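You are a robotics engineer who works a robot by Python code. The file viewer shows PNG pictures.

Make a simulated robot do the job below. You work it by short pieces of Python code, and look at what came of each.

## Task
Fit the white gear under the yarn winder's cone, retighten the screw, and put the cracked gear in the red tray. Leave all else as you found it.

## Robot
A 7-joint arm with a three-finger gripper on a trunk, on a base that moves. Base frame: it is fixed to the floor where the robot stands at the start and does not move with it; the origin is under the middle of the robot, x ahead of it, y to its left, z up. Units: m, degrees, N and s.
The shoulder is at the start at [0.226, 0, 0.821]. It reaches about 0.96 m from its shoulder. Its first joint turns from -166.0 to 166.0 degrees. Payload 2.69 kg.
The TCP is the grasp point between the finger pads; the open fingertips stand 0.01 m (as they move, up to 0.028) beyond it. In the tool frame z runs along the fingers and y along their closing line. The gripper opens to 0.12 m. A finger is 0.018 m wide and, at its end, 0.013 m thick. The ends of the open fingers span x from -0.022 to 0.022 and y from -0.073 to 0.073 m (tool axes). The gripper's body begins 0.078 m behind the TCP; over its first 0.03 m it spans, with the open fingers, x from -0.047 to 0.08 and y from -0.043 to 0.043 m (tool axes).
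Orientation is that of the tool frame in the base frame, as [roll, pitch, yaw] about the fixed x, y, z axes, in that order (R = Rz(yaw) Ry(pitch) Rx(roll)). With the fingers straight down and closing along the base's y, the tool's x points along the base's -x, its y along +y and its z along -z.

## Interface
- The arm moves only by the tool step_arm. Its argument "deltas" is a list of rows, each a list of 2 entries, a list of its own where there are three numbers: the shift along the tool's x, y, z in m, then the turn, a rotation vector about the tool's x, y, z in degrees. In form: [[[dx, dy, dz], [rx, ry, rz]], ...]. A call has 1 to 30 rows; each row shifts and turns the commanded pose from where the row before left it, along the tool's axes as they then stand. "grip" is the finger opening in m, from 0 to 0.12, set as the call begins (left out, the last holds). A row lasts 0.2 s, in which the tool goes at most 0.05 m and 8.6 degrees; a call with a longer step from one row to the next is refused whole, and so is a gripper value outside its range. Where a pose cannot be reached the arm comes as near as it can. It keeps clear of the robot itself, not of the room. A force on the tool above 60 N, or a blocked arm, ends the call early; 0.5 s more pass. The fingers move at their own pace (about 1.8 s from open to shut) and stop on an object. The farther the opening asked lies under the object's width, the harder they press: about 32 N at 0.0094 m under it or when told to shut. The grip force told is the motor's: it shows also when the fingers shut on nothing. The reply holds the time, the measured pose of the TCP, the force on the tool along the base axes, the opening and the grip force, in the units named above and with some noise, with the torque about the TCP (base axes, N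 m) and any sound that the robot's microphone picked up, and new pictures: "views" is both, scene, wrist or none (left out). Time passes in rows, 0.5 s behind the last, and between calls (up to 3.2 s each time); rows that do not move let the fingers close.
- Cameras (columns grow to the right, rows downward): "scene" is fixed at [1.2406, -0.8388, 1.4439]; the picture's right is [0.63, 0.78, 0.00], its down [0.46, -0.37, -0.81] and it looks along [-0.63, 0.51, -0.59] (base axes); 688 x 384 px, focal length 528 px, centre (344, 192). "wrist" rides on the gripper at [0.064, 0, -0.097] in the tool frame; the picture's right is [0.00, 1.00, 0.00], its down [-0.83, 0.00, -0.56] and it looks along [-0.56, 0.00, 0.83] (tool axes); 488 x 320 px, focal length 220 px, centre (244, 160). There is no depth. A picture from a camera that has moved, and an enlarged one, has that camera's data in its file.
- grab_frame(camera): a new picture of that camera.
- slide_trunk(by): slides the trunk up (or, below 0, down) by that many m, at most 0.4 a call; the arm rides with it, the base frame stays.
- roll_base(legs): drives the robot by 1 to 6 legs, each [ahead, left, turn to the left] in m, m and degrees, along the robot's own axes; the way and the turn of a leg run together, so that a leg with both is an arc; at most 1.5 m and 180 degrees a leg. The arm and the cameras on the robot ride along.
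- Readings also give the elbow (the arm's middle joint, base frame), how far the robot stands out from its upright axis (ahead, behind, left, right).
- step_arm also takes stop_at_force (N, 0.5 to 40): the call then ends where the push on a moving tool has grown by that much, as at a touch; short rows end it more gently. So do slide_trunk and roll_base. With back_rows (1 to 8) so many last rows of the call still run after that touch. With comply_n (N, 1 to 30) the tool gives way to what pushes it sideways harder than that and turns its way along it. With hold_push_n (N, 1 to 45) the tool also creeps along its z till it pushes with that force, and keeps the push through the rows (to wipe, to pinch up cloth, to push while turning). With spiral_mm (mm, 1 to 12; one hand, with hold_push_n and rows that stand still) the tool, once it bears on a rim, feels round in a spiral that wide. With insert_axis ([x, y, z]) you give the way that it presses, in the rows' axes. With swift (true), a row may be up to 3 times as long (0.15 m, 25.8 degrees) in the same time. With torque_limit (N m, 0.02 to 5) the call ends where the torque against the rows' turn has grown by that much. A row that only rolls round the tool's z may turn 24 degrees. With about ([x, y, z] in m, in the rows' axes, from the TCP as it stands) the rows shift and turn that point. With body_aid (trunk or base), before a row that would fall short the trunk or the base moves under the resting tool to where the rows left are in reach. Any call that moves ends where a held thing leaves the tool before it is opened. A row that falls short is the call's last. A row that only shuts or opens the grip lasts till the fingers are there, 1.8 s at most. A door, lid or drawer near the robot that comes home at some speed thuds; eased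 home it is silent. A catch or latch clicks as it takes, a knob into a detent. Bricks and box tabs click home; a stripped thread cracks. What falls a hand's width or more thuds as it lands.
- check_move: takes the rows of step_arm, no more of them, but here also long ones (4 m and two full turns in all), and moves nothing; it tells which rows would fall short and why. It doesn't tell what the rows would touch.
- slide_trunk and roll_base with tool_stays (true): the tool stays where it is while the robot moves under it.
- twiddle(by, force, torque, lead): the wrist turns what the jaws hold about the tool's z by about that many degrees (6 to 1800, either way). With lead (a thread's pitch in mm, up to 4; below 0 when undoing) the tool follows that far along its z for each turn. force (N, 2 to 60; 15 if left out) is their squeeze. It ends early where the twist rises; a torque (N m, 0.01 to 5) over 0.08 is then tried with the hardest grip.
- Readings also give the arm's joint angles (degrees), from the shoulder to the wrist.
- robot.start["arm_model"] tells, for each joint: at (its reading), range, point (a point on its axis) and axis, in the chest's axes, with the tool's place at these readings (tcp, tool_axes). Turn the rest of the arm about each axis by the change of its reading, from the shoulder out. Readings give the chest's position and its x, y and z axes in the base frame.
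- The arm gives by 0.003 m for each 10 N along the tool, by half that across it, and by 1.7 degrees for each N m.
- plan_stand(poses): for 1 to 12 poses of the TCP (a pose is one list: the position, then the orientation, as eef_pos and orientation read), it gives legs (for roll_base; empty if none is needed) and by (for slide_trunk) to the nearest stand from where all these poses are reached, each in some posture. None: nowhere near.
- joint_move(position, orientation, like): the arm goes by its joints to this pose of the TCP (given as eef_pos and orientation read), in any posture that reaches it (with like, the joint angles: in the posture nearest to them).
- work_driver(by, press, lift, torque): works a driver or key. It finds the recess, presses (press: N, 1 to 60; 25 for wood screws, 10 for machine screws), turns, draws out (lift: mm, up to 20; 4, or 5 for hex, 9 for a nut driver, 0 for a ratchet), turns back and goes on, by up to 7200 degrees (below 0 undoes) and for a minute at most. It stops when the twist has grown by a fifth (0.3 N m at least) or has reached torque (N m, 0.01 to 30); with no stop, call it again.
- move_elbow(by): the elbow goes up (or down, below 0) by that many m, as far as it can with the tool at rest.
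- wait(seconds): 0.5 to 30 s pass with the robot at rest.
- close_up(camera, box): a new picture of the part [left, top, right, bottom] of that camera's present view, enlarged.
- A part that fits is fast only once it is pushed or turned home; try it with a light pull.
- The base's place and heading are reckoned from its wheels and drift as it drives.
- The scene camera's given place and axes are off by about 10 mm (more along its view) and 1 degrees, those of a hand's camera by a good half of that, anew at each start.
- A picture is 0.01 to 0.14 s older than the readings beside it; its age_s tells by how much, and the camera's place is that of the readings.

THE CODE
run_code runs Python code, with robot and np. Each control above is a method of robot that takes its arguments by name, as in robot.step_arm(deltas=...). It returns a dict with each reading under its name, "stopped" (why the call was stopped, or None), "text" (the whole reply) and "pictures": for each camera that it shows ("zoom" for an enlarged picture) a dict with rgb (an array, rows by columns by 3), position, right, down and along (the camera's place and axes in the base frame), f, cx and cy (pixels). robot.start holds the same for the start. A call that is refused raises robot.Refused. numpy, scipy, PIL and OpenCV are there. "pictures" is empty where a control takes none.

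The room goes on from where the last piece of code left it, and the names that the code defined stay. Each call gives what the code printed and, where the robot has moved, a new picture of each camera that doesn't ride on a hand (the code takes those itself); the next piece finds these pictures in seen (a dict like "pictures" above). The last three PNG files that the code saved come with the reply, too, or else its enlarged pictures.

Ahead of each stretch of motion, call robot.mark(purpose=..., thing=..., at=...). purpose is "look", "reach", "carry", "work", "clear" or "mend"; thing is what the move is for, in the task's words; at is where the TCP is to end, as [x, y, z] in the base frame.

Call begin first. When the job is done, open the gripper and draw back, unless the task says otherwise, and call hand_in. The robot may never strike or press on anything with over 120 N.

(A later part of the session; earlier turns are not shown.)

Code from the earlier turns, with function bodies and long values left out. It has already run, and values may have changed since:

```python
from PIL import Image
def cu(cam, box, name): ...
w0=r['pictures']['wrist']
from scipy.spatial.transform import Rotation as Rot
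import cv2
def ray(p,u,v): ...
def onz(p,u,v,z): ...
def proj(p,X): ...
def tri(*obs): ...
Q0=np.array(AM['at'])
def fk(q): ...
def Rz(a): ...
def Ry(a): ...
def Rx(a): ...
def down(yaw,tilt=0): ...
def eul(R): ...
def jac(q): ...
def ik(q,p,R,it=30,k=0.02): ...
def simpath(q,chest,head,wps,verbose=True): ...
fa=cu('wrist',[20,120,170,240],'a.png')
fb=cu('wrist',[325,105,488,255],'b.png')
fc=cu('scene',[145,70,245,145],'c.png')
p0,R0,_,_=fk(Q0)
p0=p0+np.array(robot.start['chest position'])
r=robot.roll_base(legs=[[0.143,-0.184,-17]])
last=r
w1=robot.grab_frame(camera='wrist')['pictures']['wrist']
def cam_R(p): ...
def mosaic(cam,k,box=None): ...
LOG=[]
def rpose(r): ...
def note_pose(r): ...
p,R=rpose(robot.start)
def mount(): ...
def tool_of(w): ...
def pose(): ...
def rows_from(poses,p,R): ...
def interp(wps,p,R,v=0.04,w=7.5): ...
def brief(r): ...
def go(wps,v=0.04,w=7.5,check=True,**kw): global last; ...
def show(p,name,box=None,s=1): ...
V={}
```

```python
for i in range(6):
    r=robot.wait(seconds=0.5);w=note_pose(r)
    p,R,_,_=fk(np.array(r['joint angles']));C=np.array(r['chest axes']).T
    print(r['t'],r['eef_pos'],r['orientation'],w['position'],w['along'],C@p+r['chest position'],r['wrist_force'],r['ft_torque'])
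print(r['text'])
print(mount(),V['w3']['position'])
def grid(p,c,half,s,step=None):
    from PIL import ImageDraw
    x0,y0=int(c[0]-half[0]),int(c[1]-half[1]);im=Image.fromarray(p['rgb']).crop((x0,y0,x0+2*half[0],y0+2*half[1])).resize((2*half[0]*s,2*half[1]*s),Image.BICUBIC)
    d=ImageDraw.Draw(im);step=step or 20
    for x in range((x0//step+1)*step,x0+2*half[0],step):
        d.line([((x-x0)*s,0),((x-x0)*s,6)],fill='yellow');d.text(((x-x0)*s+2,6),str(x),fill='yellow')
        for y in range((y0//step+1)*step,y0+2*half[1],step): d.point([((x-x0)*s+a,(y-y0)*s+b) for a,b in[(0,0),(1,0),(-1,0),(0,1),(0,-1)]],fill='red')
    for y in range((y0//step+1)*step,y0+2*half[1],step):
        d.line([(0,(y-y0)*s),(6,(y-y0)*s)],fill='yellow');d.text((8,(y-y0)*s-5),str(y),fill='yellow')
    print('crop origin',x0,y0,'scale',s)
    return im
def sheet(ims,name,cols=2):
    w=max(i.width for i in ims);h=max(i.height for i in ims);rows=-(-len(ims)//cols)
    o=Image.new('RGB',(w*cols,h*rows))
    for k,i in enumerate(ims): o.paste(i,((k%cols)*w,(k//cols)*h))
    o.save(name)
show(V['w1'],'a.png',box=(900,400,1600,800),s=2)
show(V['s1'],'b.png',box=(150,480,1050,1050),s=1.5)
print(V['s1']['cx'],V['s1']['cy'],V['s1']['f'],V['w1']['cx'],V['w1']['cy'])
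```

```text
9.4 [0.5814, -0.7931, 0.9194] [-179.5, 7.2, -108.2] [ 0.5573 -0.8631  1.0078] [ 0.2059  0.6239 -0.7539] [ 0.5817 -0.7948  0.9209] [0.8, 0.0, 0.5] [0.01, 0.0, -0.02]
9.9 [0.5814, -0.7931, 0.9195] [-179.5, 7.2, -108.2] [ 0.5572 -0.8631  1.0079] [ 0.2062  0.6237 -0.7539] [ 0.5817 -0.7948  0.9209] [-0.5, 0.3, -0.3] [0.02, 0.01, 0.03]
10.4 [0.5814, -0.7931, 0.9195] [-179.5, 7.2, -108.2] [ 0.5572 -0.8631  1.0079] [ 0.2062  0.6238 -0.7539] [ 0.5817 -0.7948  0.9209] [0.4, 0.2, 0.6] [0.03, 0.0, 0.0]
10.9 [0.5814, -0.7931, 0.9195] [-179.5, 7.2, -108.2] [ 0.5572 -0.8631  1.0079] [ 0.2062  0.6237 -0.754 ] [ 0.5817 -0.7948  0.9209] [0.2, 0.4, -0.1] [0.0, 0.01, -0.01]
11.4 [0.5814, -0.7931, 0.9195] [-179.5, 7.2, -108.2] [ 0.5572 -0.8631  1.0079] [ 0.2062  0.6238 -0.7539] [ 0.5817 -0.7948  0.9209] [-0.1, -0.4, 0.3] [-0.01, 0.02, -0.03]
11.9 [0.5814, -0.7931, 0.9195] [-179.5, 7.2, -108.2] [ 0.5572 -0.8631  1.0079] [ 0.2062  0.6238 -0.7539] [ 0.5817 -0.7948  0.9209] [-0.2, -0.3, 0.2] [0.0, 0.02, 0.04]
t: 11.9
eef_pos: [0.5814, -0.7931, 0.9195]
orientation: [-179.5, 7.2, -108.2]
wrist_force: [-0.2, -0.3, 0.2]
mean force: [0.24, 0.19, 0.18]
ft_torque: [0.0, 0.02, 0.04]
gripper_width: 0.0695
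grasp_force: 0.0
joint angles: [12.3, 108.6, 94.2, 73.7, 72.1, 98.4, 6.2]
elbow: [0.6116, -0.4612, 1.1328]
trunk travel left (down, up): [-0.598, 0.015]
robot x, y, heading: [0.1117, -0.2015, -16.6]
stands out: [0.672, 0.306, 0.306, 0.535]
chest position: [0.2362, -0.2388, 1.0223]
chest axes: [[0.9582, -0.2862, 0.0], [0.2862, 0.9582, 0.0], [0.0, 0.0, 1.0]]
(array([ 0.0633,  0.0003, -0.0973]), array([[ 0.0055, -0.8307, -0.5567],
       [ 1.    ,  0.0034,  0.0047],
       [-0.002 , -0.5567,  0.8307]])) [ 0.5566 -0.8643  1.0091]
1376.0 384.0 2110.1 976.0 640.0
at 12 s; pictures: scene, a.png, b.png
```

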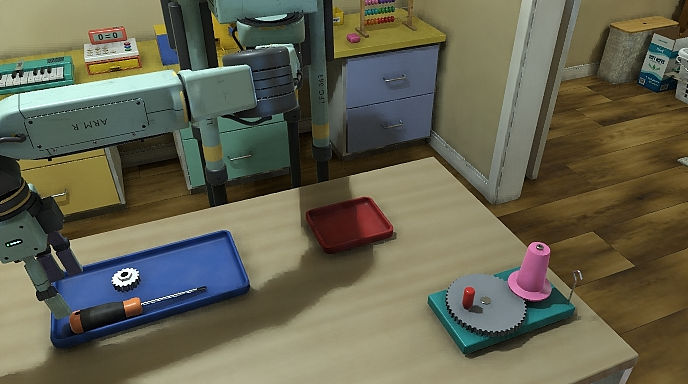

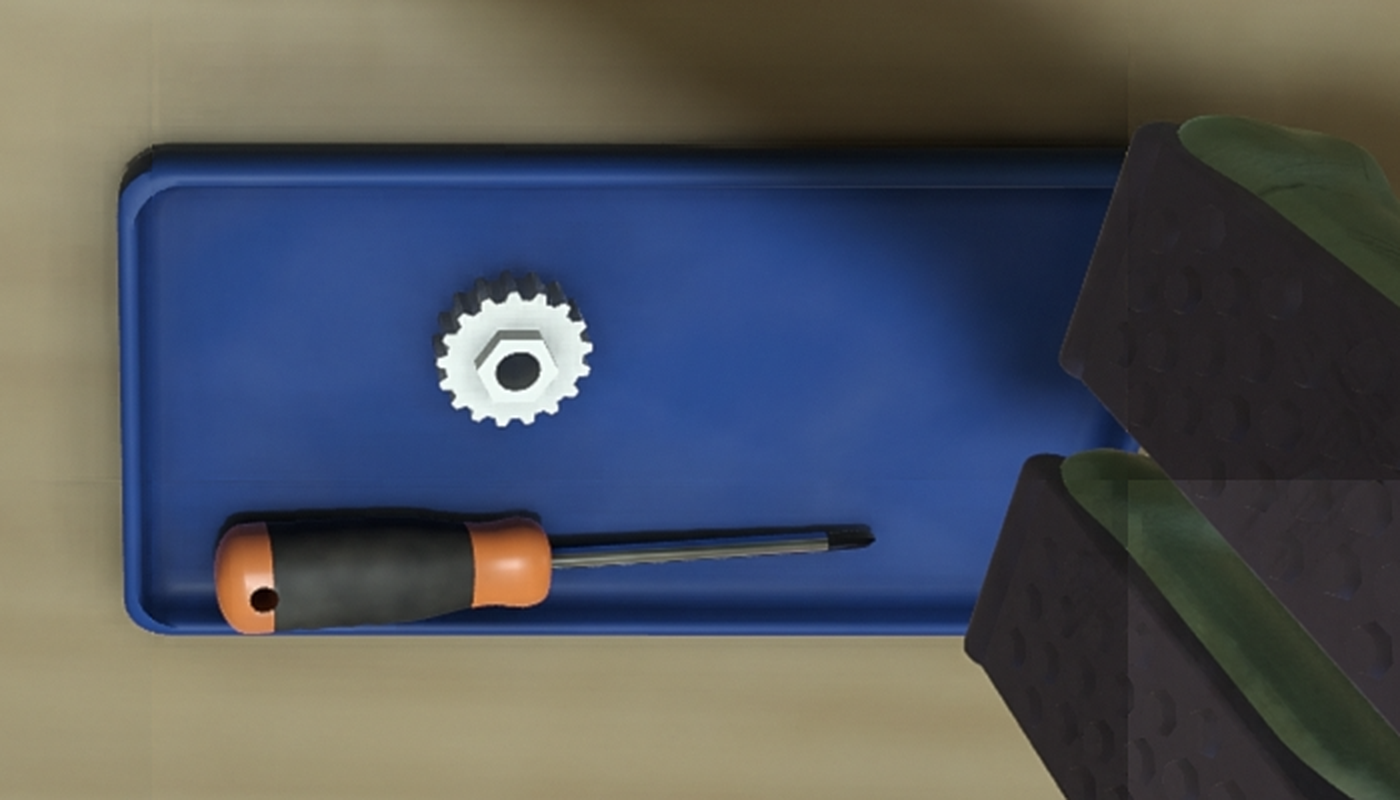

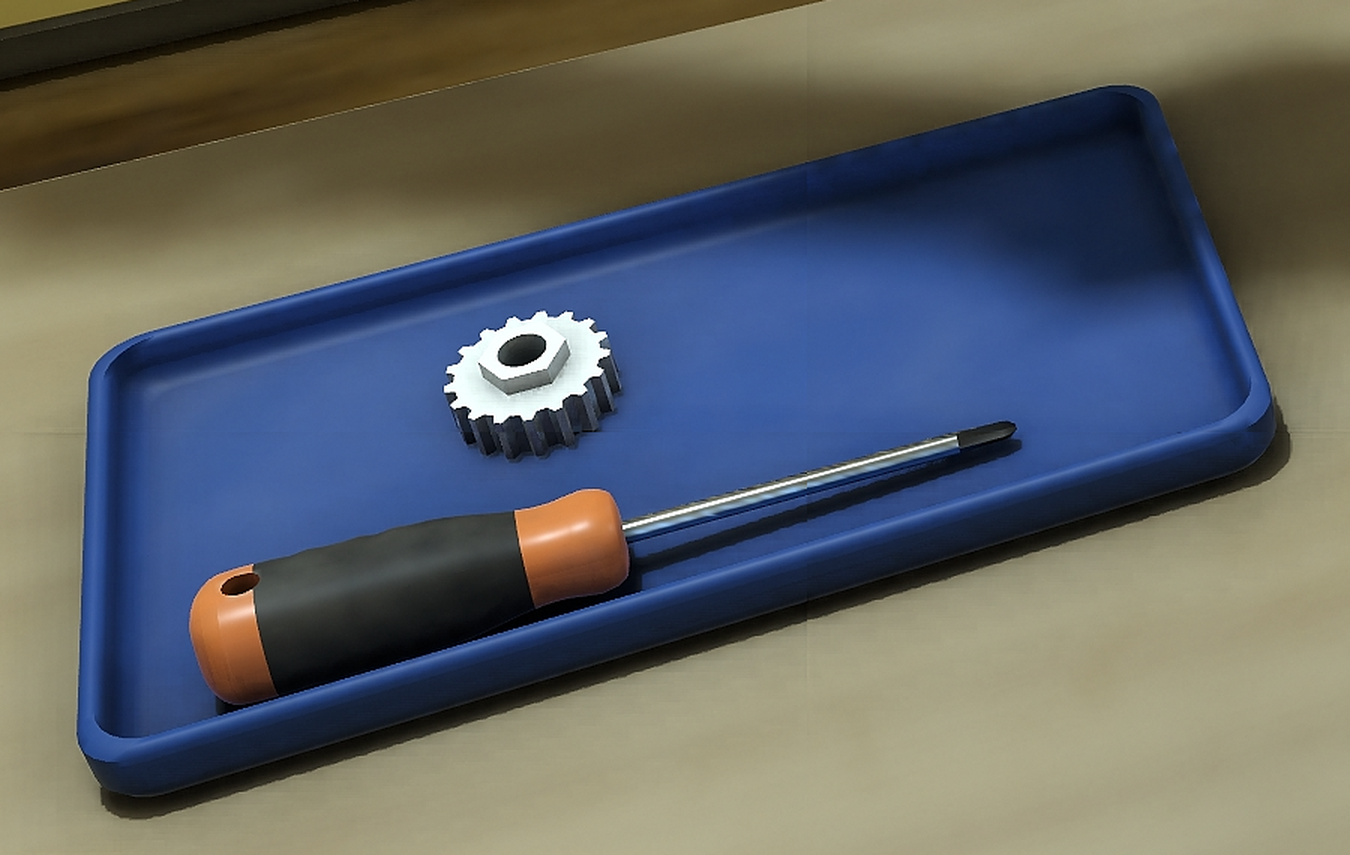

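```python
V['w3b']=mosaic('wrist',4)
def gray(p): return cv2.cvtColor(p['rgb'],cv2.COLOR_RGB2GRAY).astype(np.float32)
A=gray(V['w3']);B=gray(V['w3b'])
for (x,y) in [(1080,390),(1065,800),(1680,150),(1080,1100),(1850,900)]:
    print(cv2.phaseCorrelate(A[y-60:y+60,x-60:x+60].copy(),B[y-60:y+60,x-60:x+60].copy(),cv2.createHanningWindow((120,120),cv2.CV_32F)))
print(proj(V['w3b'],onz(V['w3'],1080,390,0.82)))
sheet([grid(V['w2'],(1077,470),(80,70),4),grid(V['w2'],(810,450),(80,70),4),grid(V['w2'],(1030,660),(80,70),4),grid(V['w2'],(1140,1110),(80,70),4)],'a.png')
sheet([grid(V['w3'],(1075,370),(80,70),4),grid(V['w3'],(1062,800),(80,70),4),grid(V['w3'],(1062,640),(80,70),4),grid(V['w2'],(1770,1010),(80,70),4)],'b.png')
show(V['s1'],'c.png',s=0.7)
```

```text
((1.4907637929980169, 0.560628352762869), 0.9693433896700541)
((2.556410071687303, 1.2378899331383764), 0.8222894305653042)
((4.189244173416917, -1.0698674314232903), 0.7461415447129144)
((3.047585697433064, 1.4976521787546417), 0.816650332543585)
((8.033638531710828, 2.2681671896408915), 0.8384635249773661)
[1083.4259  383.9613]
crop origin 997 400 scale 4
crop origin 730 380 scale 4
crop origin 950 590 scale 4
crop origin 1060 1040 scale 4
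crop origin 995 300 scale 4
crop origin 982 730 scale 4
crop origin 982 570 scale 4
crop origin 1690 940 scale 4
at 12 s; pictures: a.png, b.png, c.png
```

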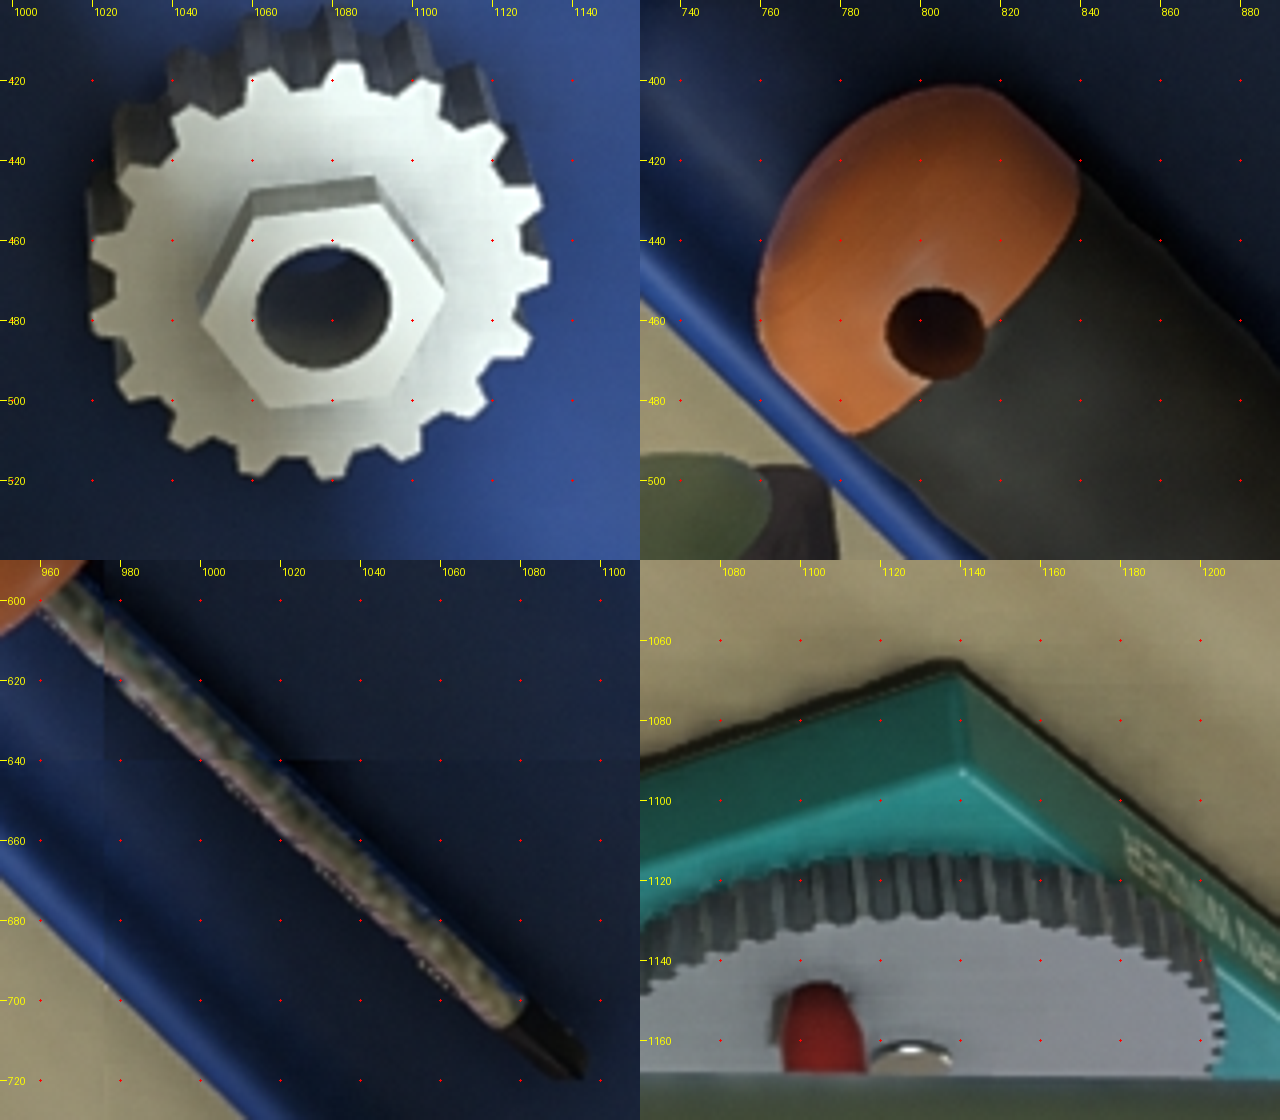

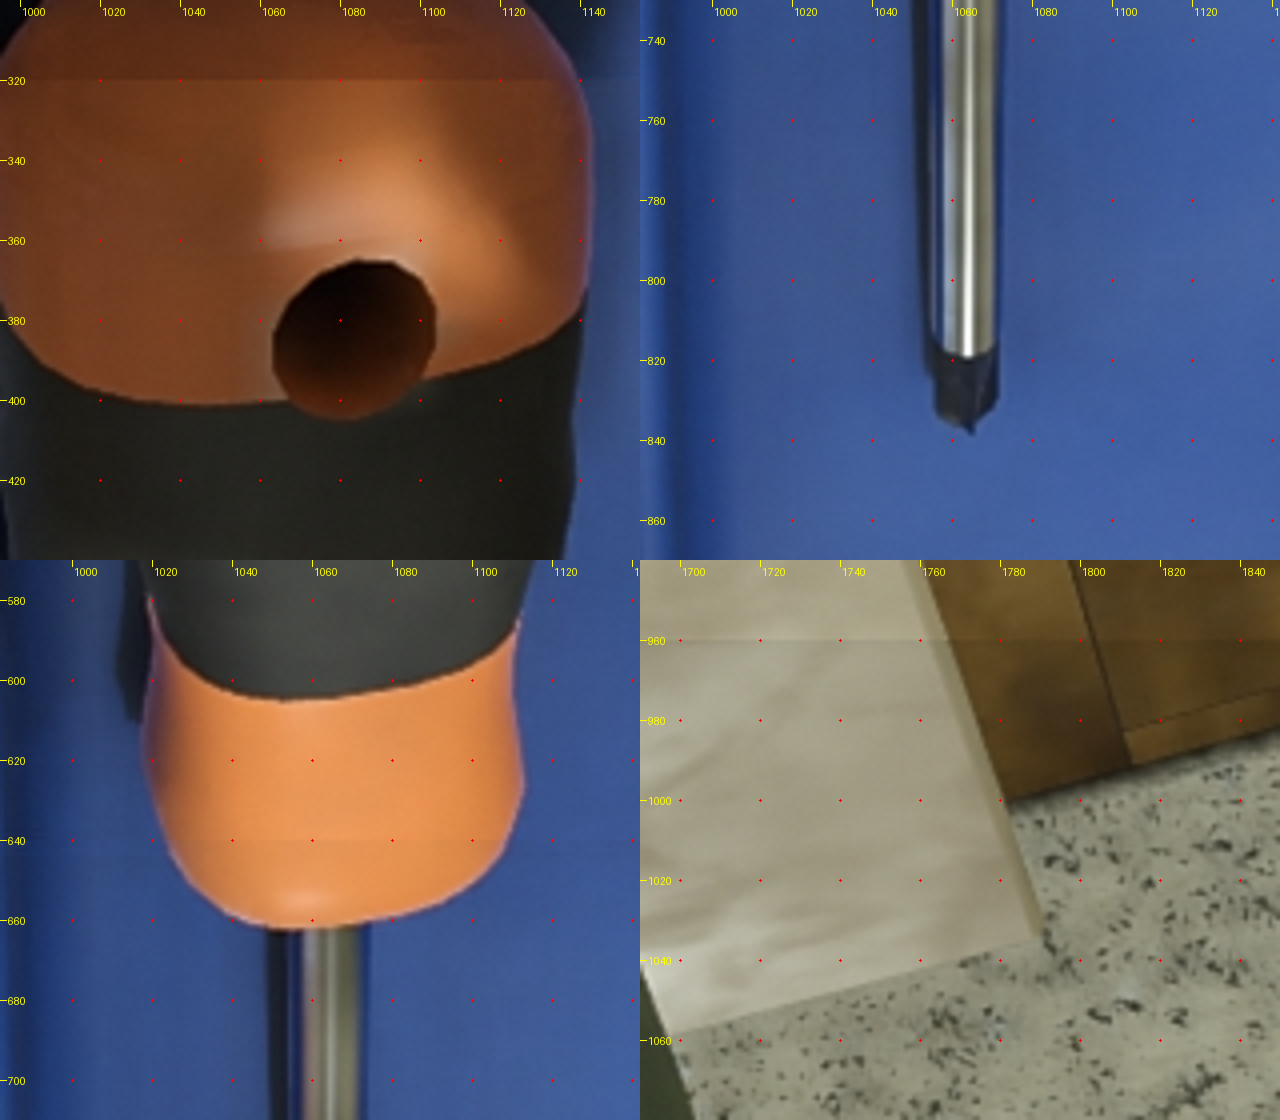

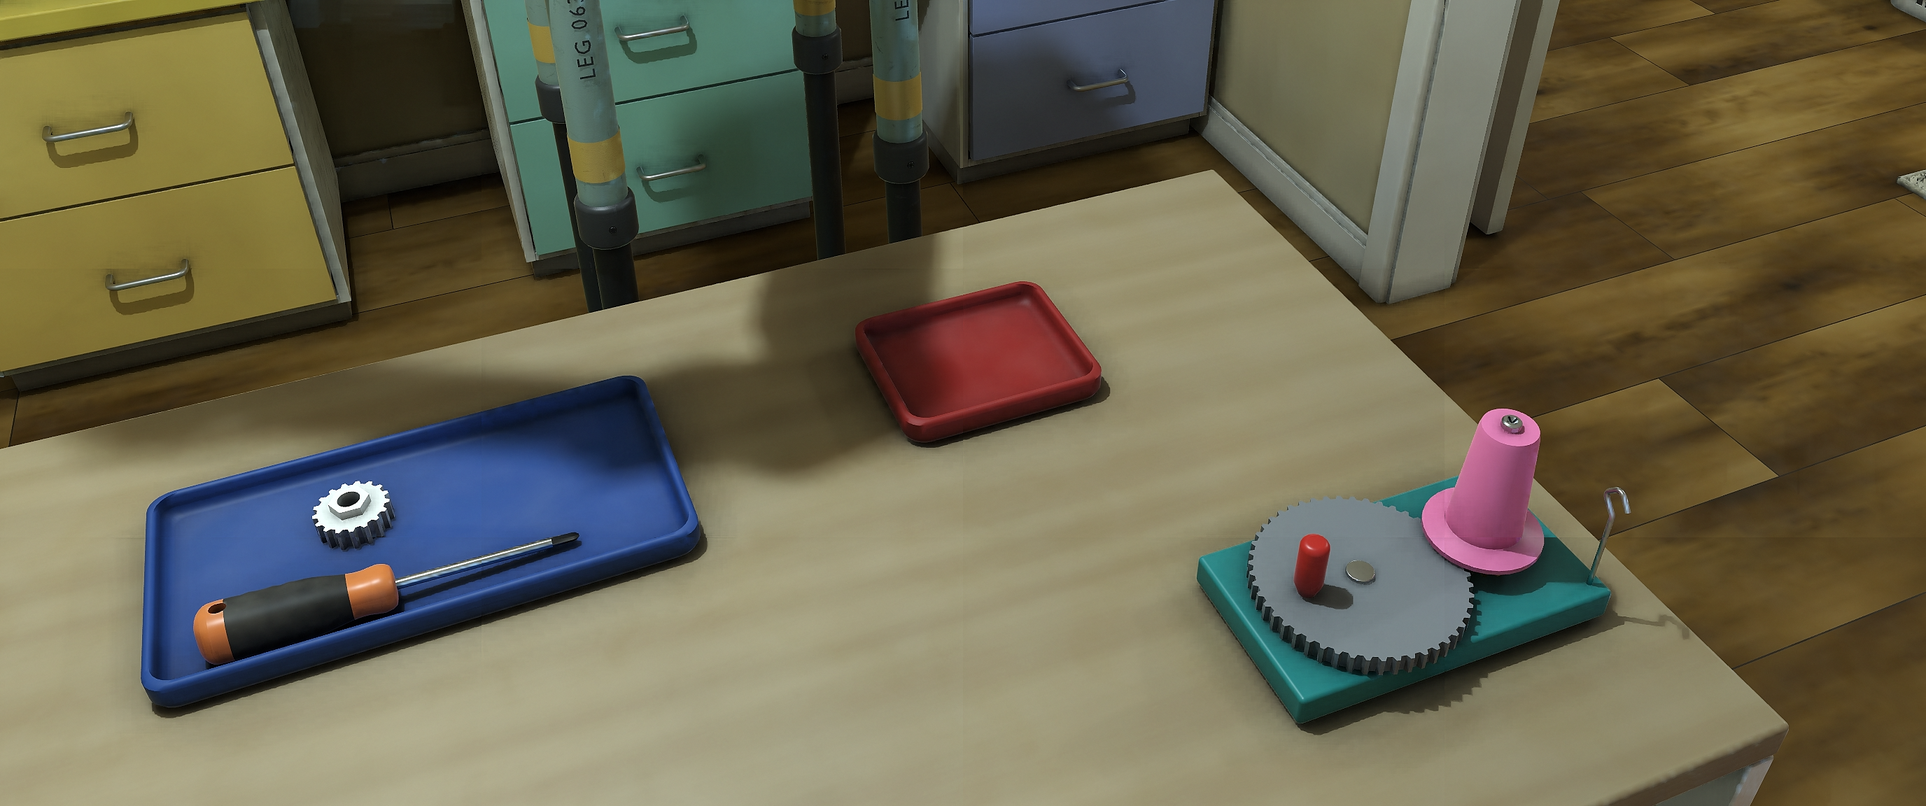

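```python
from scipy.optimize import least_squares
OBS={'bore':{'w1':(1159,585.5),'w2':(1077.9,476.75),'s1':(497.7,713.7)},
'hole':{'w1':(1032.2,699.5),'w2':(803.9,463.4),'w3':(1083.6,384.75),'s1':(310,869.3)},
'tip':{'w1':(1337.5,669.5),'w2':(1096.2,719.5),'w3':(1064.3,838.2),'s1':(827.3,764.7)},
'wA':{'w2':(1140.5,1092.75),'s1':(1713,800)},
'tc':{'w2':(1787.5,1034.5),'s1':(1733,243)}}
# fingertip corners in tool frame, normalised wrist image coordinates
FING=[(np.array(X),np.array([(uv[0]-pic['cx'])/pic['f'],(uv[1]-pic['cy'])/pic['f']])) for pic,X,uv in [(fa,[.009,-.06,.01],(372,42)),(fa,[-.009,-.06,.01],(392,112)),(fb,[.022,.06,.01],(229,22)),(fb,[.004,.06,.01],(210,88)),(fb,[-.004,.06,.01],(200,112)),(fb,[-.022,.06,.01],(185,162))]]
CAL=dict(w=np.zeros(7),s=np.zeros(7),v={})
def corr(p,c=None,n=None):
    cam=p.get('cam') or ('scene' if abs(p['position'][2]-1.4439)<1e-3 else 'wrist')
    if c is None: c=CAL['w' if cam=='wrist' else 's']
    R=cam_R(p);o=p['position']+R@c[:3];R=R@Rot.from_rotvec(c[3:6]).as_matrix()
    if n is not None: o=o+n[:3];R=Rot.from_rotvec(n[3:6]).as_matrix()@R
    q=dict(p);q.update(position=o,right=R[:,0],down=R[:,1],along=R[:,2],f=p['f']*(1+c[6]));return q
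def C(k): return corr(V[k],None,CAL['v'].get(k))
def bundle(verbose=True):
    names=list(OBS);views=sorted({k for o in OBS.values() for k in o});wv=[k for k in views if V[k]['cam']=='wrist']
    X0=np.array([tri(*[(C(k),*uv) for k,uv in OBS[n].items()])[0] for n in names]);t,M=mount()
    def un(x): return x[:7],x[7:14],{k:x[14+6*i:20+6*i] for i,k in enumerate(wv)},x[14+6*len(wv):].reshape(-1,3)
    def res(x):
        w,s,nv,X=un(x);P={k:corr(V[k],w if V[k]['cam']=='wrist' else s,nv.get(k)) for k in views};r=[]
        for n,Xi in zip(names,X):
            for k,uv in OBS[n].items(): r+=list((proj(P[k],Xi)-uv)/(1.0 if V[k]['cam']=='wrist' else 1.5))
        o=t+M@w[:3];Rm=M@Rot.from_rotvec(w[3:6]).as_matrix()
        for Xf,uv in FING:
            c=Rm.T@(Xf-o);r+=list((c[:2]/c[2]*(1+w[6])-uv)/0.006)
        r+=list(w/np.array([.005]*3+[.01]*3+[.004]))+list(s/np.array([.015]*3+[.02]*3+[.004]))
        for k in wv: r+=list(nv[k]/np.array([.0006]*3+[.0025]*3))
        return np.array(r)
    sol=least_squares(res,np.r_[np.zeros(14+6*len(wv)),X0.ravel()],x_scale=0.001)
    w,s,nv,X=un(sol.x);CAL.update(w=w,s=s,v=nv);sd=np.sqrt(np.diag(np.linalg.inv(sol.jac.T@sol.jac)))
    if verbose:
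        print('cost',sol.cost,'\nw',w,sd[:7],'\ns',s)
        for n,Xi,e in zip(names,X,un(sd)[3]): print(n,Xi,e,{k:(proj(C(k),Xi)-uv).round(1).tolist() for k,uv in OBS[n].items()})
    return dict(zip(names,X))
LM=bundle()
show(V['w3'],'a.png',box=(900,80,1400,1000),s=1.5)
```

```text
cost 3.5761348869749865 
w [-0.0048 -0.0019 -0.0026 -0.0008 -0.0015 -0.0038 -0.0013] [0.0008 0.0007 0.0008 0.0049 0.0045 0.0041 0.0038] 
s [ 0.0108 -0.0137  0.0141  0.006   0.0047 -0.0004  0.0011]
bore [ 0.5142 -0.6983  0.8237] [0.0009 0.0014 0.0025] {'w1': [0.1, -0.0], 'w2': [-0.0, 0.0], 's1': [-0.1, 0.1]}
hole [ 0.5646 -0.7856  0.8355] [0.0008 0.0011 0.0025] {'w1': [-0.2, 0.4], 'w2': [0.2, -0.0], 'w3': [0.1, -0.0], 's1': [0.1, 0.4]}
tip [ 0.6129 -0.6011  0.81  ] [0.0012 0.002  0.0027] {'w1': [0.2, -0.3], 'w2': [-0.4, -0.1], 'w3': [-0.2, 0.0], 's1': [0.1, -0.7]}
wA [ 0.8641 -0.3403  0.8208] [0.0031 0.0046 0.0043] {'w2': [-0.0, -0.0], 's1': [0.0, -0.0]}
tc [0.5575 0.0048 0.7986] [0.0036 0.0096 0.0052] {'w2': [0.1, 0.1], 's1': [-0.0, 0.3]}
at 12 s; pictures: a.png
```

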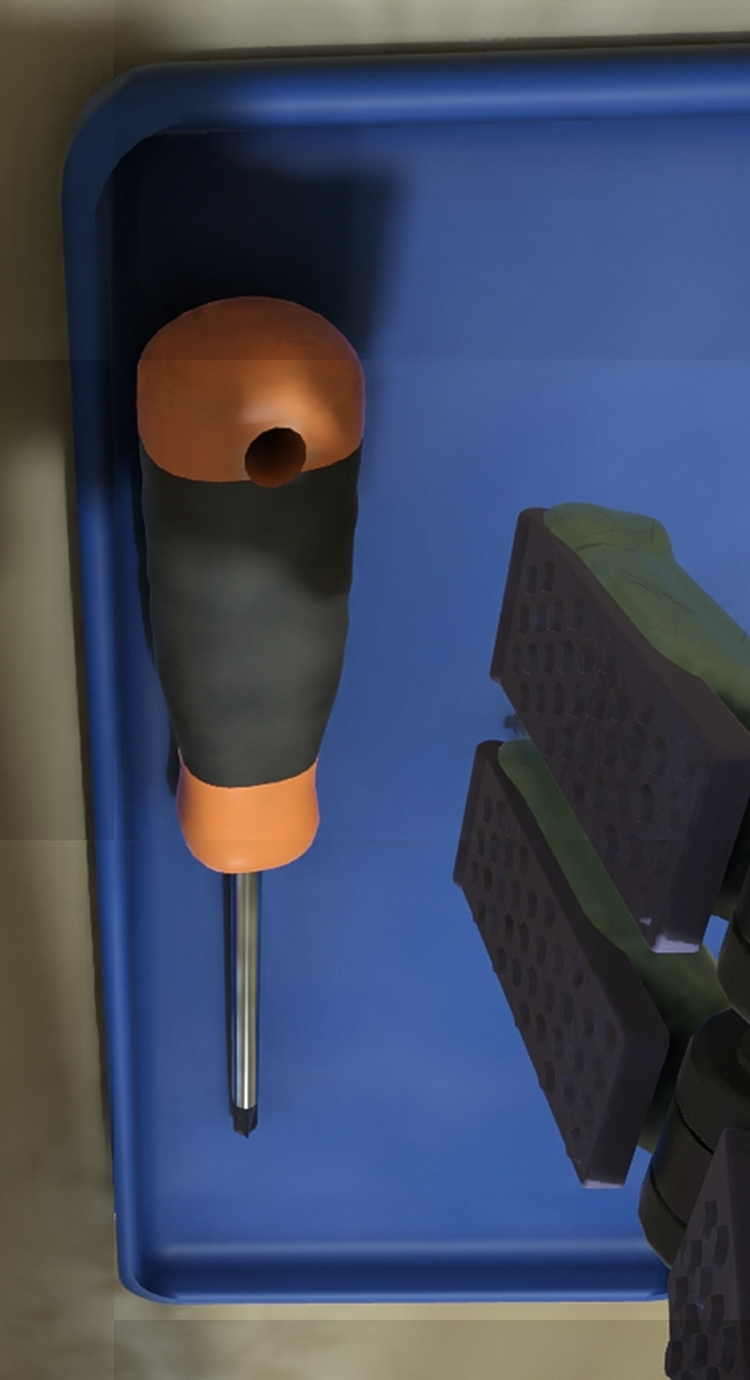

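```python
w3=C('w3');w1c=C('w1');s1=C('s1');w2=C('w2')
Hr,e=tri((w1c,1035,688.5),(s1,327,900),(w3,1067.5,375));print(Hr,e)
Hf,e=tri((w1c,1134.5,682.2),(s1,500.3,852.7),(w3,1065.5,581));print(Hf,e)
ax=(LM['tip']-Hr);print(np.linalg.norm(ax));ax/=np.linalg.norm(ax);print(ax,np.degrees(np.arctan2(ax[1],ax[0])),np.degrees(np.arcsin(ax[2])))
def dist_axis(p,u,v,A,a):
    o,d=ray(p,u,v);n=np.cross(d,a);s=np.linalg.solve(np.array([a,-d,n]).T,o-A);return round(s[0],4),round(abs((o-A)@n)/np.linalg.norm(n),4)
for y,(a,b) in {390:(137,365),500:(143,358),600:(149,351),660:(158,343),760:(179,317),815:(176,319)}.items():
    print(dist_axis(w3,900+a/1.5,80+y/1.5,Hr,ax),dist_axis(w3,900+b/1.5,80+y/1.5,Hr,ax))
cA,e=tri((w3,900+110/1.5,80+135/1.5),(s1,150+95/1.5,480+742/1.5),(w1c,900+140/2,400+621/2));print('rim corner',cA,e)
cB,e=tri((w3,900+135/1.5,80+1290/1.5),(s1,150+1258/1.5,480+405/1.5));print('rim corner',cB,e)
side=np.cross(ax,[0,0,1]);side/=np.linalg.norm(side)
for uv in [(70,400),(104,400),(80,700),(107,700)]:
    X=onz(w3,900+uv[0]/1.5,80+uv[1]/1.5,cA[2]-0.001);print(X,(X-Hr)@ax,(X-Hr)@side)
print('gear',(LM['bore']-Hr)@ax,(LM['bore']-Hr)@side)
# fingertips at 0.07 opening
def in_tool(p):
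    t,M=mount();w=CAL['w'];q=dict(p);R=M@Rot.from_rotvec(w[3:6]).as_matrix()
    q.update(position=t+M@w[:3],right=R[:,0],down=R[:,1],along=R[:,2],f=p['f']*(1+w[6]));return q
def onplane(p,u,v,n,c):
    o,d=ray(p,u,v);n=np.array(n,float);return o+d*(c-o@n)/(d@n)
wt=in_tool(V['w3'])
for uv,x in [((522,510),.022),((490,678),.004),((479,745),-.004),((454,880),-.022)]:
    print(onplane(wt,900+uv[0]/1.5,80+uv[1]/1.5,[1,0,0],x),onplane(wt,900+uv[0]/1.5,80+uv[1]/1.5,[0,1,0],0.0348))
```

```text
[ 0.5678 -0.7836  0.8212] [0.0004, 0.0011, 0.0013]
[ 0.5826 -0.7241  0.8176] [0.0003, 0.0006, 0.0006]
0.18832993925065147
[ 0.2395  0.9691 -0.0594] 76.11985602050663 -3.403575085178739
(np.float64(-0.0081), np.float64(0.0163)) (np.float64(-0.0071), np.float64(0.0165))
(np.float64(0.0098), np.float64(0.0164)) (np.float64(0.0106), np.float64(0.0166))
(np.float64(0.0282), np.float64(0.0164)) (np.float64(0.0287), np.float64(0.0166))
(np.float64(0.0406), np.float64(0.0154)) (np.float64(0.0408), np.float64(0.0159))
(np.float64(0.0636), np.float64(0.0126)) (np.float64(0.0636), np.float64(0.0125))
(np.float64(0.0773), np.float64(0.0136)) (np.float64(0.0772), np.float64(0.0134))
rim corner [ 0.5753 -0.8278  0.8184] [0.0003, 0.0002, 0.0002]
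rim corner [ 0.6565 -0.5499  0.8172] [0.0017, 0.0017]
[ 0.5923 -0.7951  0.8174] -0.005028151774985783 0.026510735682899203
[ 0.5875 -0.7935  0.8174] -0.00470605536598621 0.021431555601034172
[ 0.6083 -0.743   0.8174] 0.049236703027382464 0.029573358633015575
[ 0.6038 -0.7416  0.8174] 0.04952738945742286 0.024811647177433182
gear 0.06967299978623902 -0.07258076205366146
[0.022  0.0349 0.025 ] [0.0222 0.0348 0.0246]
[0.004  0.0349 0.025 ] [0.0041 0.0348 0.0248]
[-0.004  0.035  0.025] [-0.0036  0.0348  0.0244]
[-0.022   0.0351  0.0253] [-0.0213  0.0348  0.0243]
at 12 s; pictures: none, as the robot has not moved
```

```python
del LOG[5:]
def mount():
    t=np.array([0.0643,0,-0.0973]);a=np.radians(33.8)
    return t,np.array([[0,1,0],[-np.cos(a),0,-np.sin(a)],[-np.sin(a),0,np.cos(a)]]).T
print([ (Rot.from_matrix(mount()[1].T@l[1]).as_rotvec(degrees=True)).round(2) for l in LOG])
last=r
def pose():
    p1,R1=tool_of(robot.grab_frame(camera='wrist')['pictures']['wrist']);p2,R2=rpose(last)
    return (p1+p2)/2,Rot.from_matrix([R1,R2]).mean().as_matrix()
def settle(s=0.5):
    global last
    last=robot.wait(seconds=s);return last
def wshot(name,k=4,box=None,wait=True):
    if wait: settle()
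    m=mosaic('wrist',k,box);p,R=pose();t,M=mount();Rc=R@M
    m.update(position=p+R@t,right=Rc[:,0],down=Rc[:,1],along=Rc[:,2],tool=(p,R));V[name]=m;return m
LM=bundle(False)
Rg=down(76.1,7)
G0=Hr+0.022*ax
def tcp_for(axis_xy,tipz,R):   # fingertip centre at tipz, tool z passing through axis_xy at handle height
    z=R[:,2];A=np.array([axis_xy[0],axis_xy[1],tipz+0.011]);return A+z*(0.011/-z[2])-0.028*z
robot.mark(purpose='reach',thing='screwdriver',at=tcp_for(G0-0.017*side,0.8087,Rg).tolist())
go([(tcp_for(G0+0.001*side,0.838,Rg),Rg)],v=0.025,grip=0.043)
wshot('w4');show(V['w4'],'a.png',s=0.7)
sc=cu('scene',[50,270,164.67,334],'b.png')
```

```text
[array([ 0.05,  0.12, -0.31]), array([-0.09,  0.2 , -0.25]), array([-0.  ,  0.16, -0.27]), array([ 0.19,  0.08, -0.35]), array([-0.07,  0.38, -0.14])]
pos [0.5727, -0.7657, 0.866] [179.6, 6.8, -103.8] F [0.9, 0.1, 0.1] T [-0.02, 0.01, 0.01] w 0.0422 gf 0.0 
   q [6.9, 105.6, 95.7, 84.0, 73.2, 92.9, -2.4] elb [0.6352, -0.4393, 1.114] chz 1.0223 {'stopped': None, 't': 13.1, "joints allow a turn about the tool's z of": [170.0, -170.0]}
b.png (384, 688, 3) {'position': array([ 1.2406, -0.8388,  1.4439]), 'right': array([0.6308, 0.776 , 0.    ]), 'down': array([ 0.4564, -0.371 , -0.8087]), 'along': array([-0.6275,  0.5101, -0.5882]), 'f': 3164.2, 'cx': 1763.5, 'cy': -467.8, 'age_s': 0.045}
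at 14 s; pictures: scene, a.png, b.png
```

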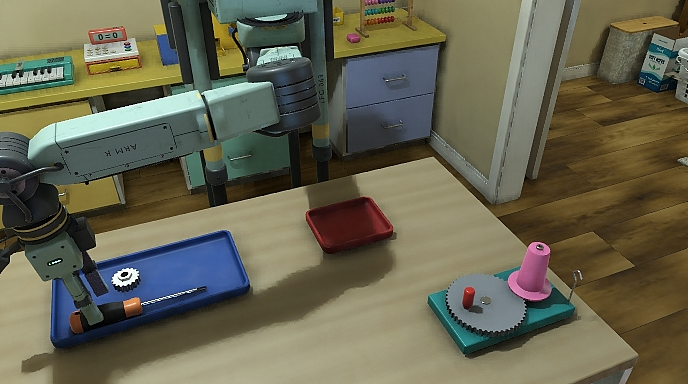

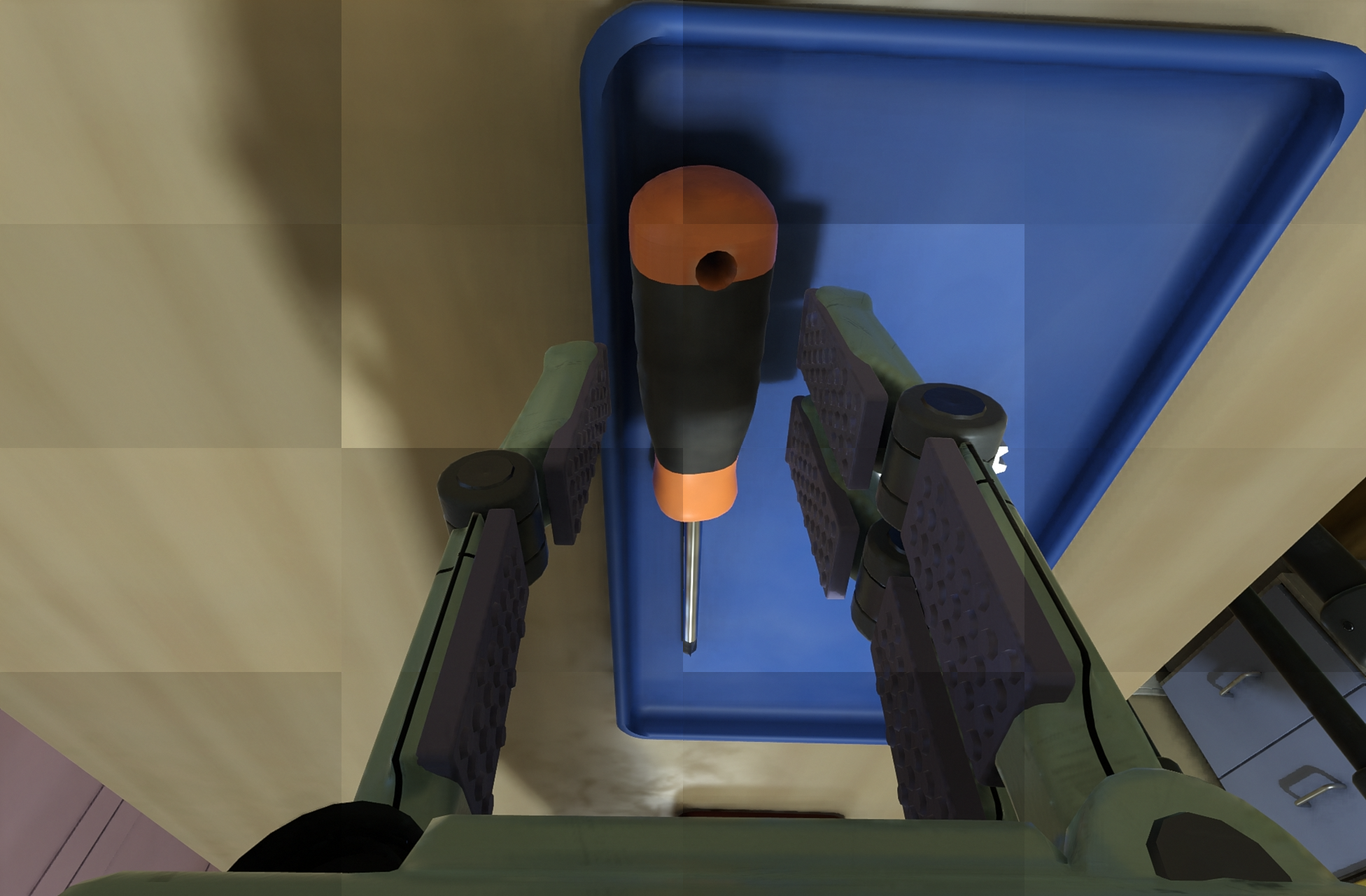

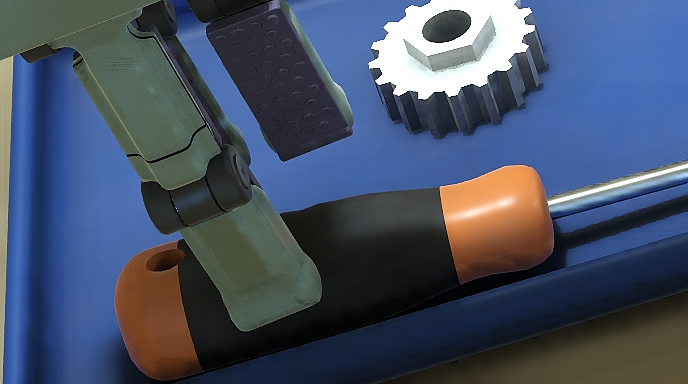

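```python
def mount():
    t=np.array([0.0643,0,-0.0973]);a=np.radians(33.8)
    return t,np.array([[0,1,0],[-np.cos(a),0,-np.sin(a)],[-np.sin(a),0,np.cos(a)]]).T@Rot.from_rotvec([0.02,0.17,-0.27],degrees=True).as_matrix()
wshot('w4',wait=False)
OBS['hole']['w4']=(1022.9,385.7);OBS['tip']['w4']=(985.7,935.7)
sc['cam']='scene'
TOOLOBS=[('w4',sc,[-0.004,0.0211,0.028],(281,161)),('w4',sc,[-0.022,0.0211,0.028],(353,133))]
def bundle(verbose=True):
    names=list(OBS);views=sorted({k for o in OBS.values() for k in o}|{t[0] for t in TOOLOBS});wv=[k for k in views if V[k]['cam']=='wrist']
    X0=np.array([tri(*[(C(k),*uv) for k,uv in OBS[n].items()])[0] for n in names]);t,M=mount()
    def un(x): return x[:7],x[7:14],{k:x[14+6*i:20+6*i] for i,k in enumerate(wv)},x[14+6*len(wv):].reshape(-1,3)
    def res(x):
        w,s,nv,X=un(x);P={k:corr(V[k],w if V[k]['cam']=='wrist' else s,nv.get(k)) for k in views};r=[]
        for k,pic,Xt,uv in TOOLOBS:
            p,R=tool_of(V[k]);o=V[k]['position'];Xw=o+nv[k][:3]+Rot.from_rotvec(nv[k][3:]).apply(p+R@np.array(Xt)-o)
            r+=list((proj(corr(pic,s),Xw)-uv)/2.5)
        for n,Xi in zip(names,X):
            for k,uv in OBS[n].items(): r+=list((proj(P[k],Xi)-uv)/(1.0 if V[k]['cam']=='wrist' else 1.5))
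        o=t+M@w[:3];Rm=M@Rot.from_rotvec(w[3:6]).as_matrix()
        for Xf,uv in FING:
            c=Rm.T@(Xf-o);r+=list((c[:2]/c[2]*(1+w[6])-uv)/0.005)
        r+=list(w/np.array([.005]*3+[.01]*3+[.004]))+list(s/np.array([.015]*3+[.02]*3+[.004]))
        for k in wv: r+=list(nv[k]/np.array([.0006]*3+[.0025]*3))
        return np.array(r)
    sol=least_squares(res,np.r_[np.zeros(14+6*len(wv)),X0.ravel()],x_scale=0.001)
    w,s,nv,X=un(sol.x);CAL.update(w=w,s=s,v=nv);sd=np.sqrt(np.diag(np.linalg.inv(sol.jac.T@sol.jac)))
    if verbose:
        print('cost',sol.cost,'\nw',w,sd[:7],'\ns',s,'toolobs',sol.fun[:2*len(TOOLOBS)])
        for n,Xi,e in zip(names,X,un(sd)[3]): print(n,Xi,e,{k:(proj(C(k),Xi)-uv).round(1).tolist() for k,uv in OBS[n].items()})
    return dict(zip(names,X))
LMold=LM;LM=bundle();print(pose())
```

```text
cost 4.38993180319147 
w [-0.0041 -0.0007 -0.002   0.0013 -0.0027 -0.0039 -0.0015] [0.0006 0.0005 0.0007 0.0034 0.0034 0.0035 0.0037] 
s [ 0.0107 -0.0138  0.0158  0.0051  0.0045  0.0016  0.0012] toolobs [-0.0458  0.1568 -0.1887  0.2168]
bore [ 0.5143 -0.6981  0.8242] [0.0008 0.0008 0.0011] {'w1': [0.2, -0.1], 'w2': [-0.1, -0.0], 's1': [-0.1, -0.1]}
hole [ 0.5646 -0.7853  0.8361] [0.0006 0.0006 0.0009] {'w1': [-0.0, 0.5], 'w2': [0.2, -0.0], 'w3': [-0.0, -0.2], 's1': [0.2, 0.1], 'w4': [0.1, 0.1]}
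tip [ 0.6129 -0.6012  0.8102] [0.0009 0.0011 0.0013] {'w1': [0.0, -0.4], 'w2': [-0.4, -0.2], 'w3': [-0.1, 0.1], 's1': [0.2, -0.9], 'w4': [-0.1, -0.1]}
wA [ 0.8636 -0.3411  0.8201] [0.0027 0.0032 0.0027] {'w2': [-0.0, -0.0], 's1': [0.0, -0.0]}
tc [0.558  0.0036 0.7974] [0.0031 0.0077 0.0041] {'w2': [0.1, 0.1], 's1': [-0.0, 0.3]}
(array([ 0.5726, -0.7646,  0.867 ]), array([[-0.2392, -0.9707,  0.0242],
       [-0.9638,  0.2404,  0.1157],
       [-0.1181,  0.0043, -0.993 ]]))
at 14 s; pictures: 164_zoom.png, 165_zoom.png, 166_zoom.png
```

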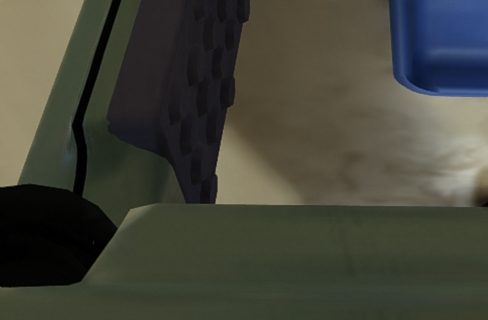

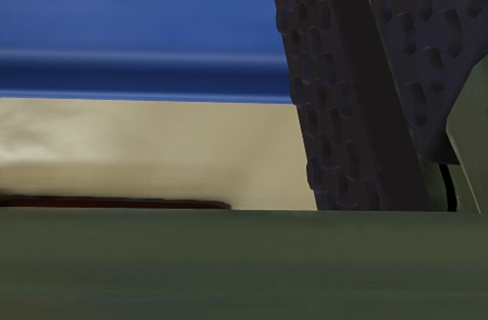

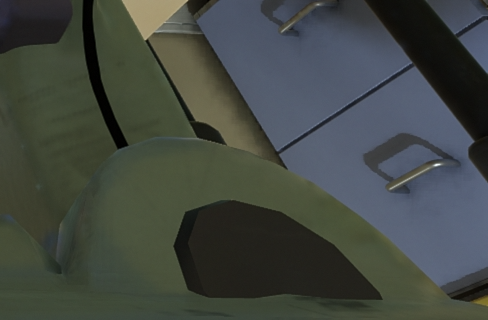

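```python
go([(tcp_for(G0+0.001*side,0.822,Rg),Rg),(tcp_for(G0-0.016*side,0.822,Rg),Rg)],v=0.005,stop_at_force=6)
wshot('w5');show(V['w5'],'a.png',box=(600,0,1600,1100),s=0.8)
sc=cu('scene',[50,270,164.67,334],'b.png')
```

```text
pos [0.5567, -0.7607, 0.8497] [-179.8, 7.4, -103.9] F [1.4, -0.1, 0.3] T [-0.01, -0.01, -0.02] w 0.0422 gf 0.5 
   q [7.3, 104.8, 96.8, 86.9, 74.2, 91.4, -5.2] elb [0.638, -0.4376, 1.1109] chz 1.0222 {'stopped': None, 't': 15.7, "joints allow a turn about the tool's z of": [180.0, -170.0]}
b.png (384, 688, 3) {'position': array([ 1.2406, -0.8388,  1.4439]), 'right': array([0.6308, 0.776 , 0.    ]), 'down': array([ 0.4564, -0.371 , -0.8087]), 'along': array([-0.6275,  0.5101, -0.5882]), 'f': 3164.2, 'cx': 1763.5, 'cy': -467.8, 'age_s': 0.045}
at 16 s; pictures: scene, a.png, b.png
```

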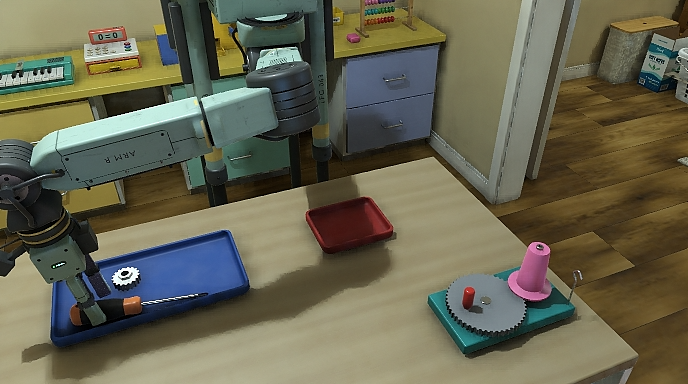

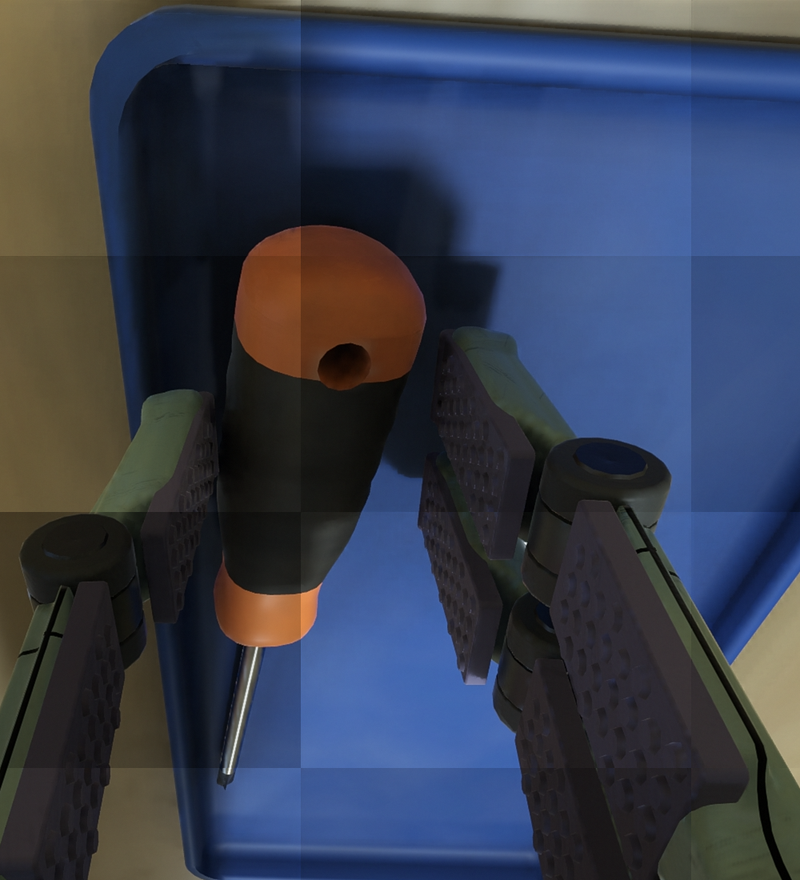

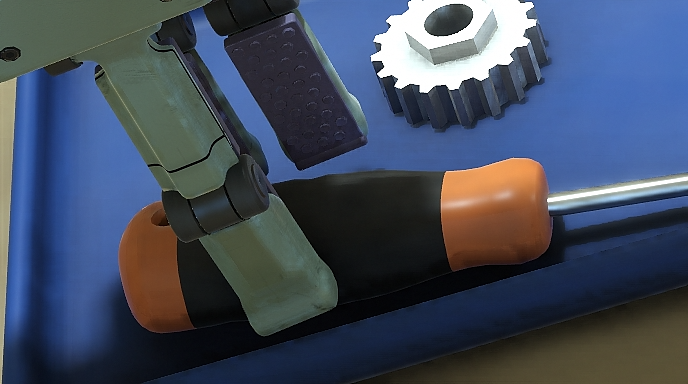

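```python
w5=C('w5');p,R=pose()
for uv in [(122,130),(92,130),(126,400),(160,680),(177,680)]:
    X=onz(w5,600+uv[0]/0.8,uv[1]/0.8,0.8178);print(R.T@(X-p))
print('thumb outer',onplane(in_tool(V['w5']),600+142/0.8,402/0.8,[1,0,0],0.008))
go([(tcp_for(G0-0.020*side,0.822,Rg),Rg)],v=0.002,stop_at_force=6,grip=0.036)
wshot('w6');show(V['w6'],'a.png',box=(600,0,1600,1100),s=0.8)
im=Image.open('a.png');Image.fromarray((255*(np.array(im)/255.)**0.6).astype(np.uint8)).save('a.png')
sc=cu('scene',[50,270,164.67,334],'b.png')
```

```text
[ 0.0544 -0.0322  0.0247]
[ 0.0544 -0.0369  0.0248]
[ 0.0061 -0.0392  0.0309]
[-0.0869 -0.0441  0.0429]
[-0.0868 -0.0392  0.0428]
thumb outer [ 0.008  -0.0348  0.026 ]
pos [0.5541, -0.7598, 0.8483] [179.7, 6.9, -104.0] F [0.6, -0.6, 0.1] T [0.02, -0.02, -0.03] w 0.0368 gf 2.6 
   q [6.9, 104.8, 96.5, 87.8, 74.0, 91.1, -5.8] elb [0.6377, -0.4367, 1.1085] chz 1.0223 {'stopped': None, 't': 17.2, "joints allow a turn about the tool's z of": [180.0, -170.0]}
b.png (384, 688, 3) {'position': array([ 1.2406, -0.8388,  1.4439]), 'right': array([0.6308, 0.776 , 0.    ]), 'down': array([ 0.4564, -0.371 , -0.8087]), 'along': array([-0.6275,  0.5101, -0.5882]), 'f': 3164.2, 'cx': 1763.5, 'cy': -467.8, 'age_s': 0.043}
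at 18 s; pictures: scene, a.png, b.png
```

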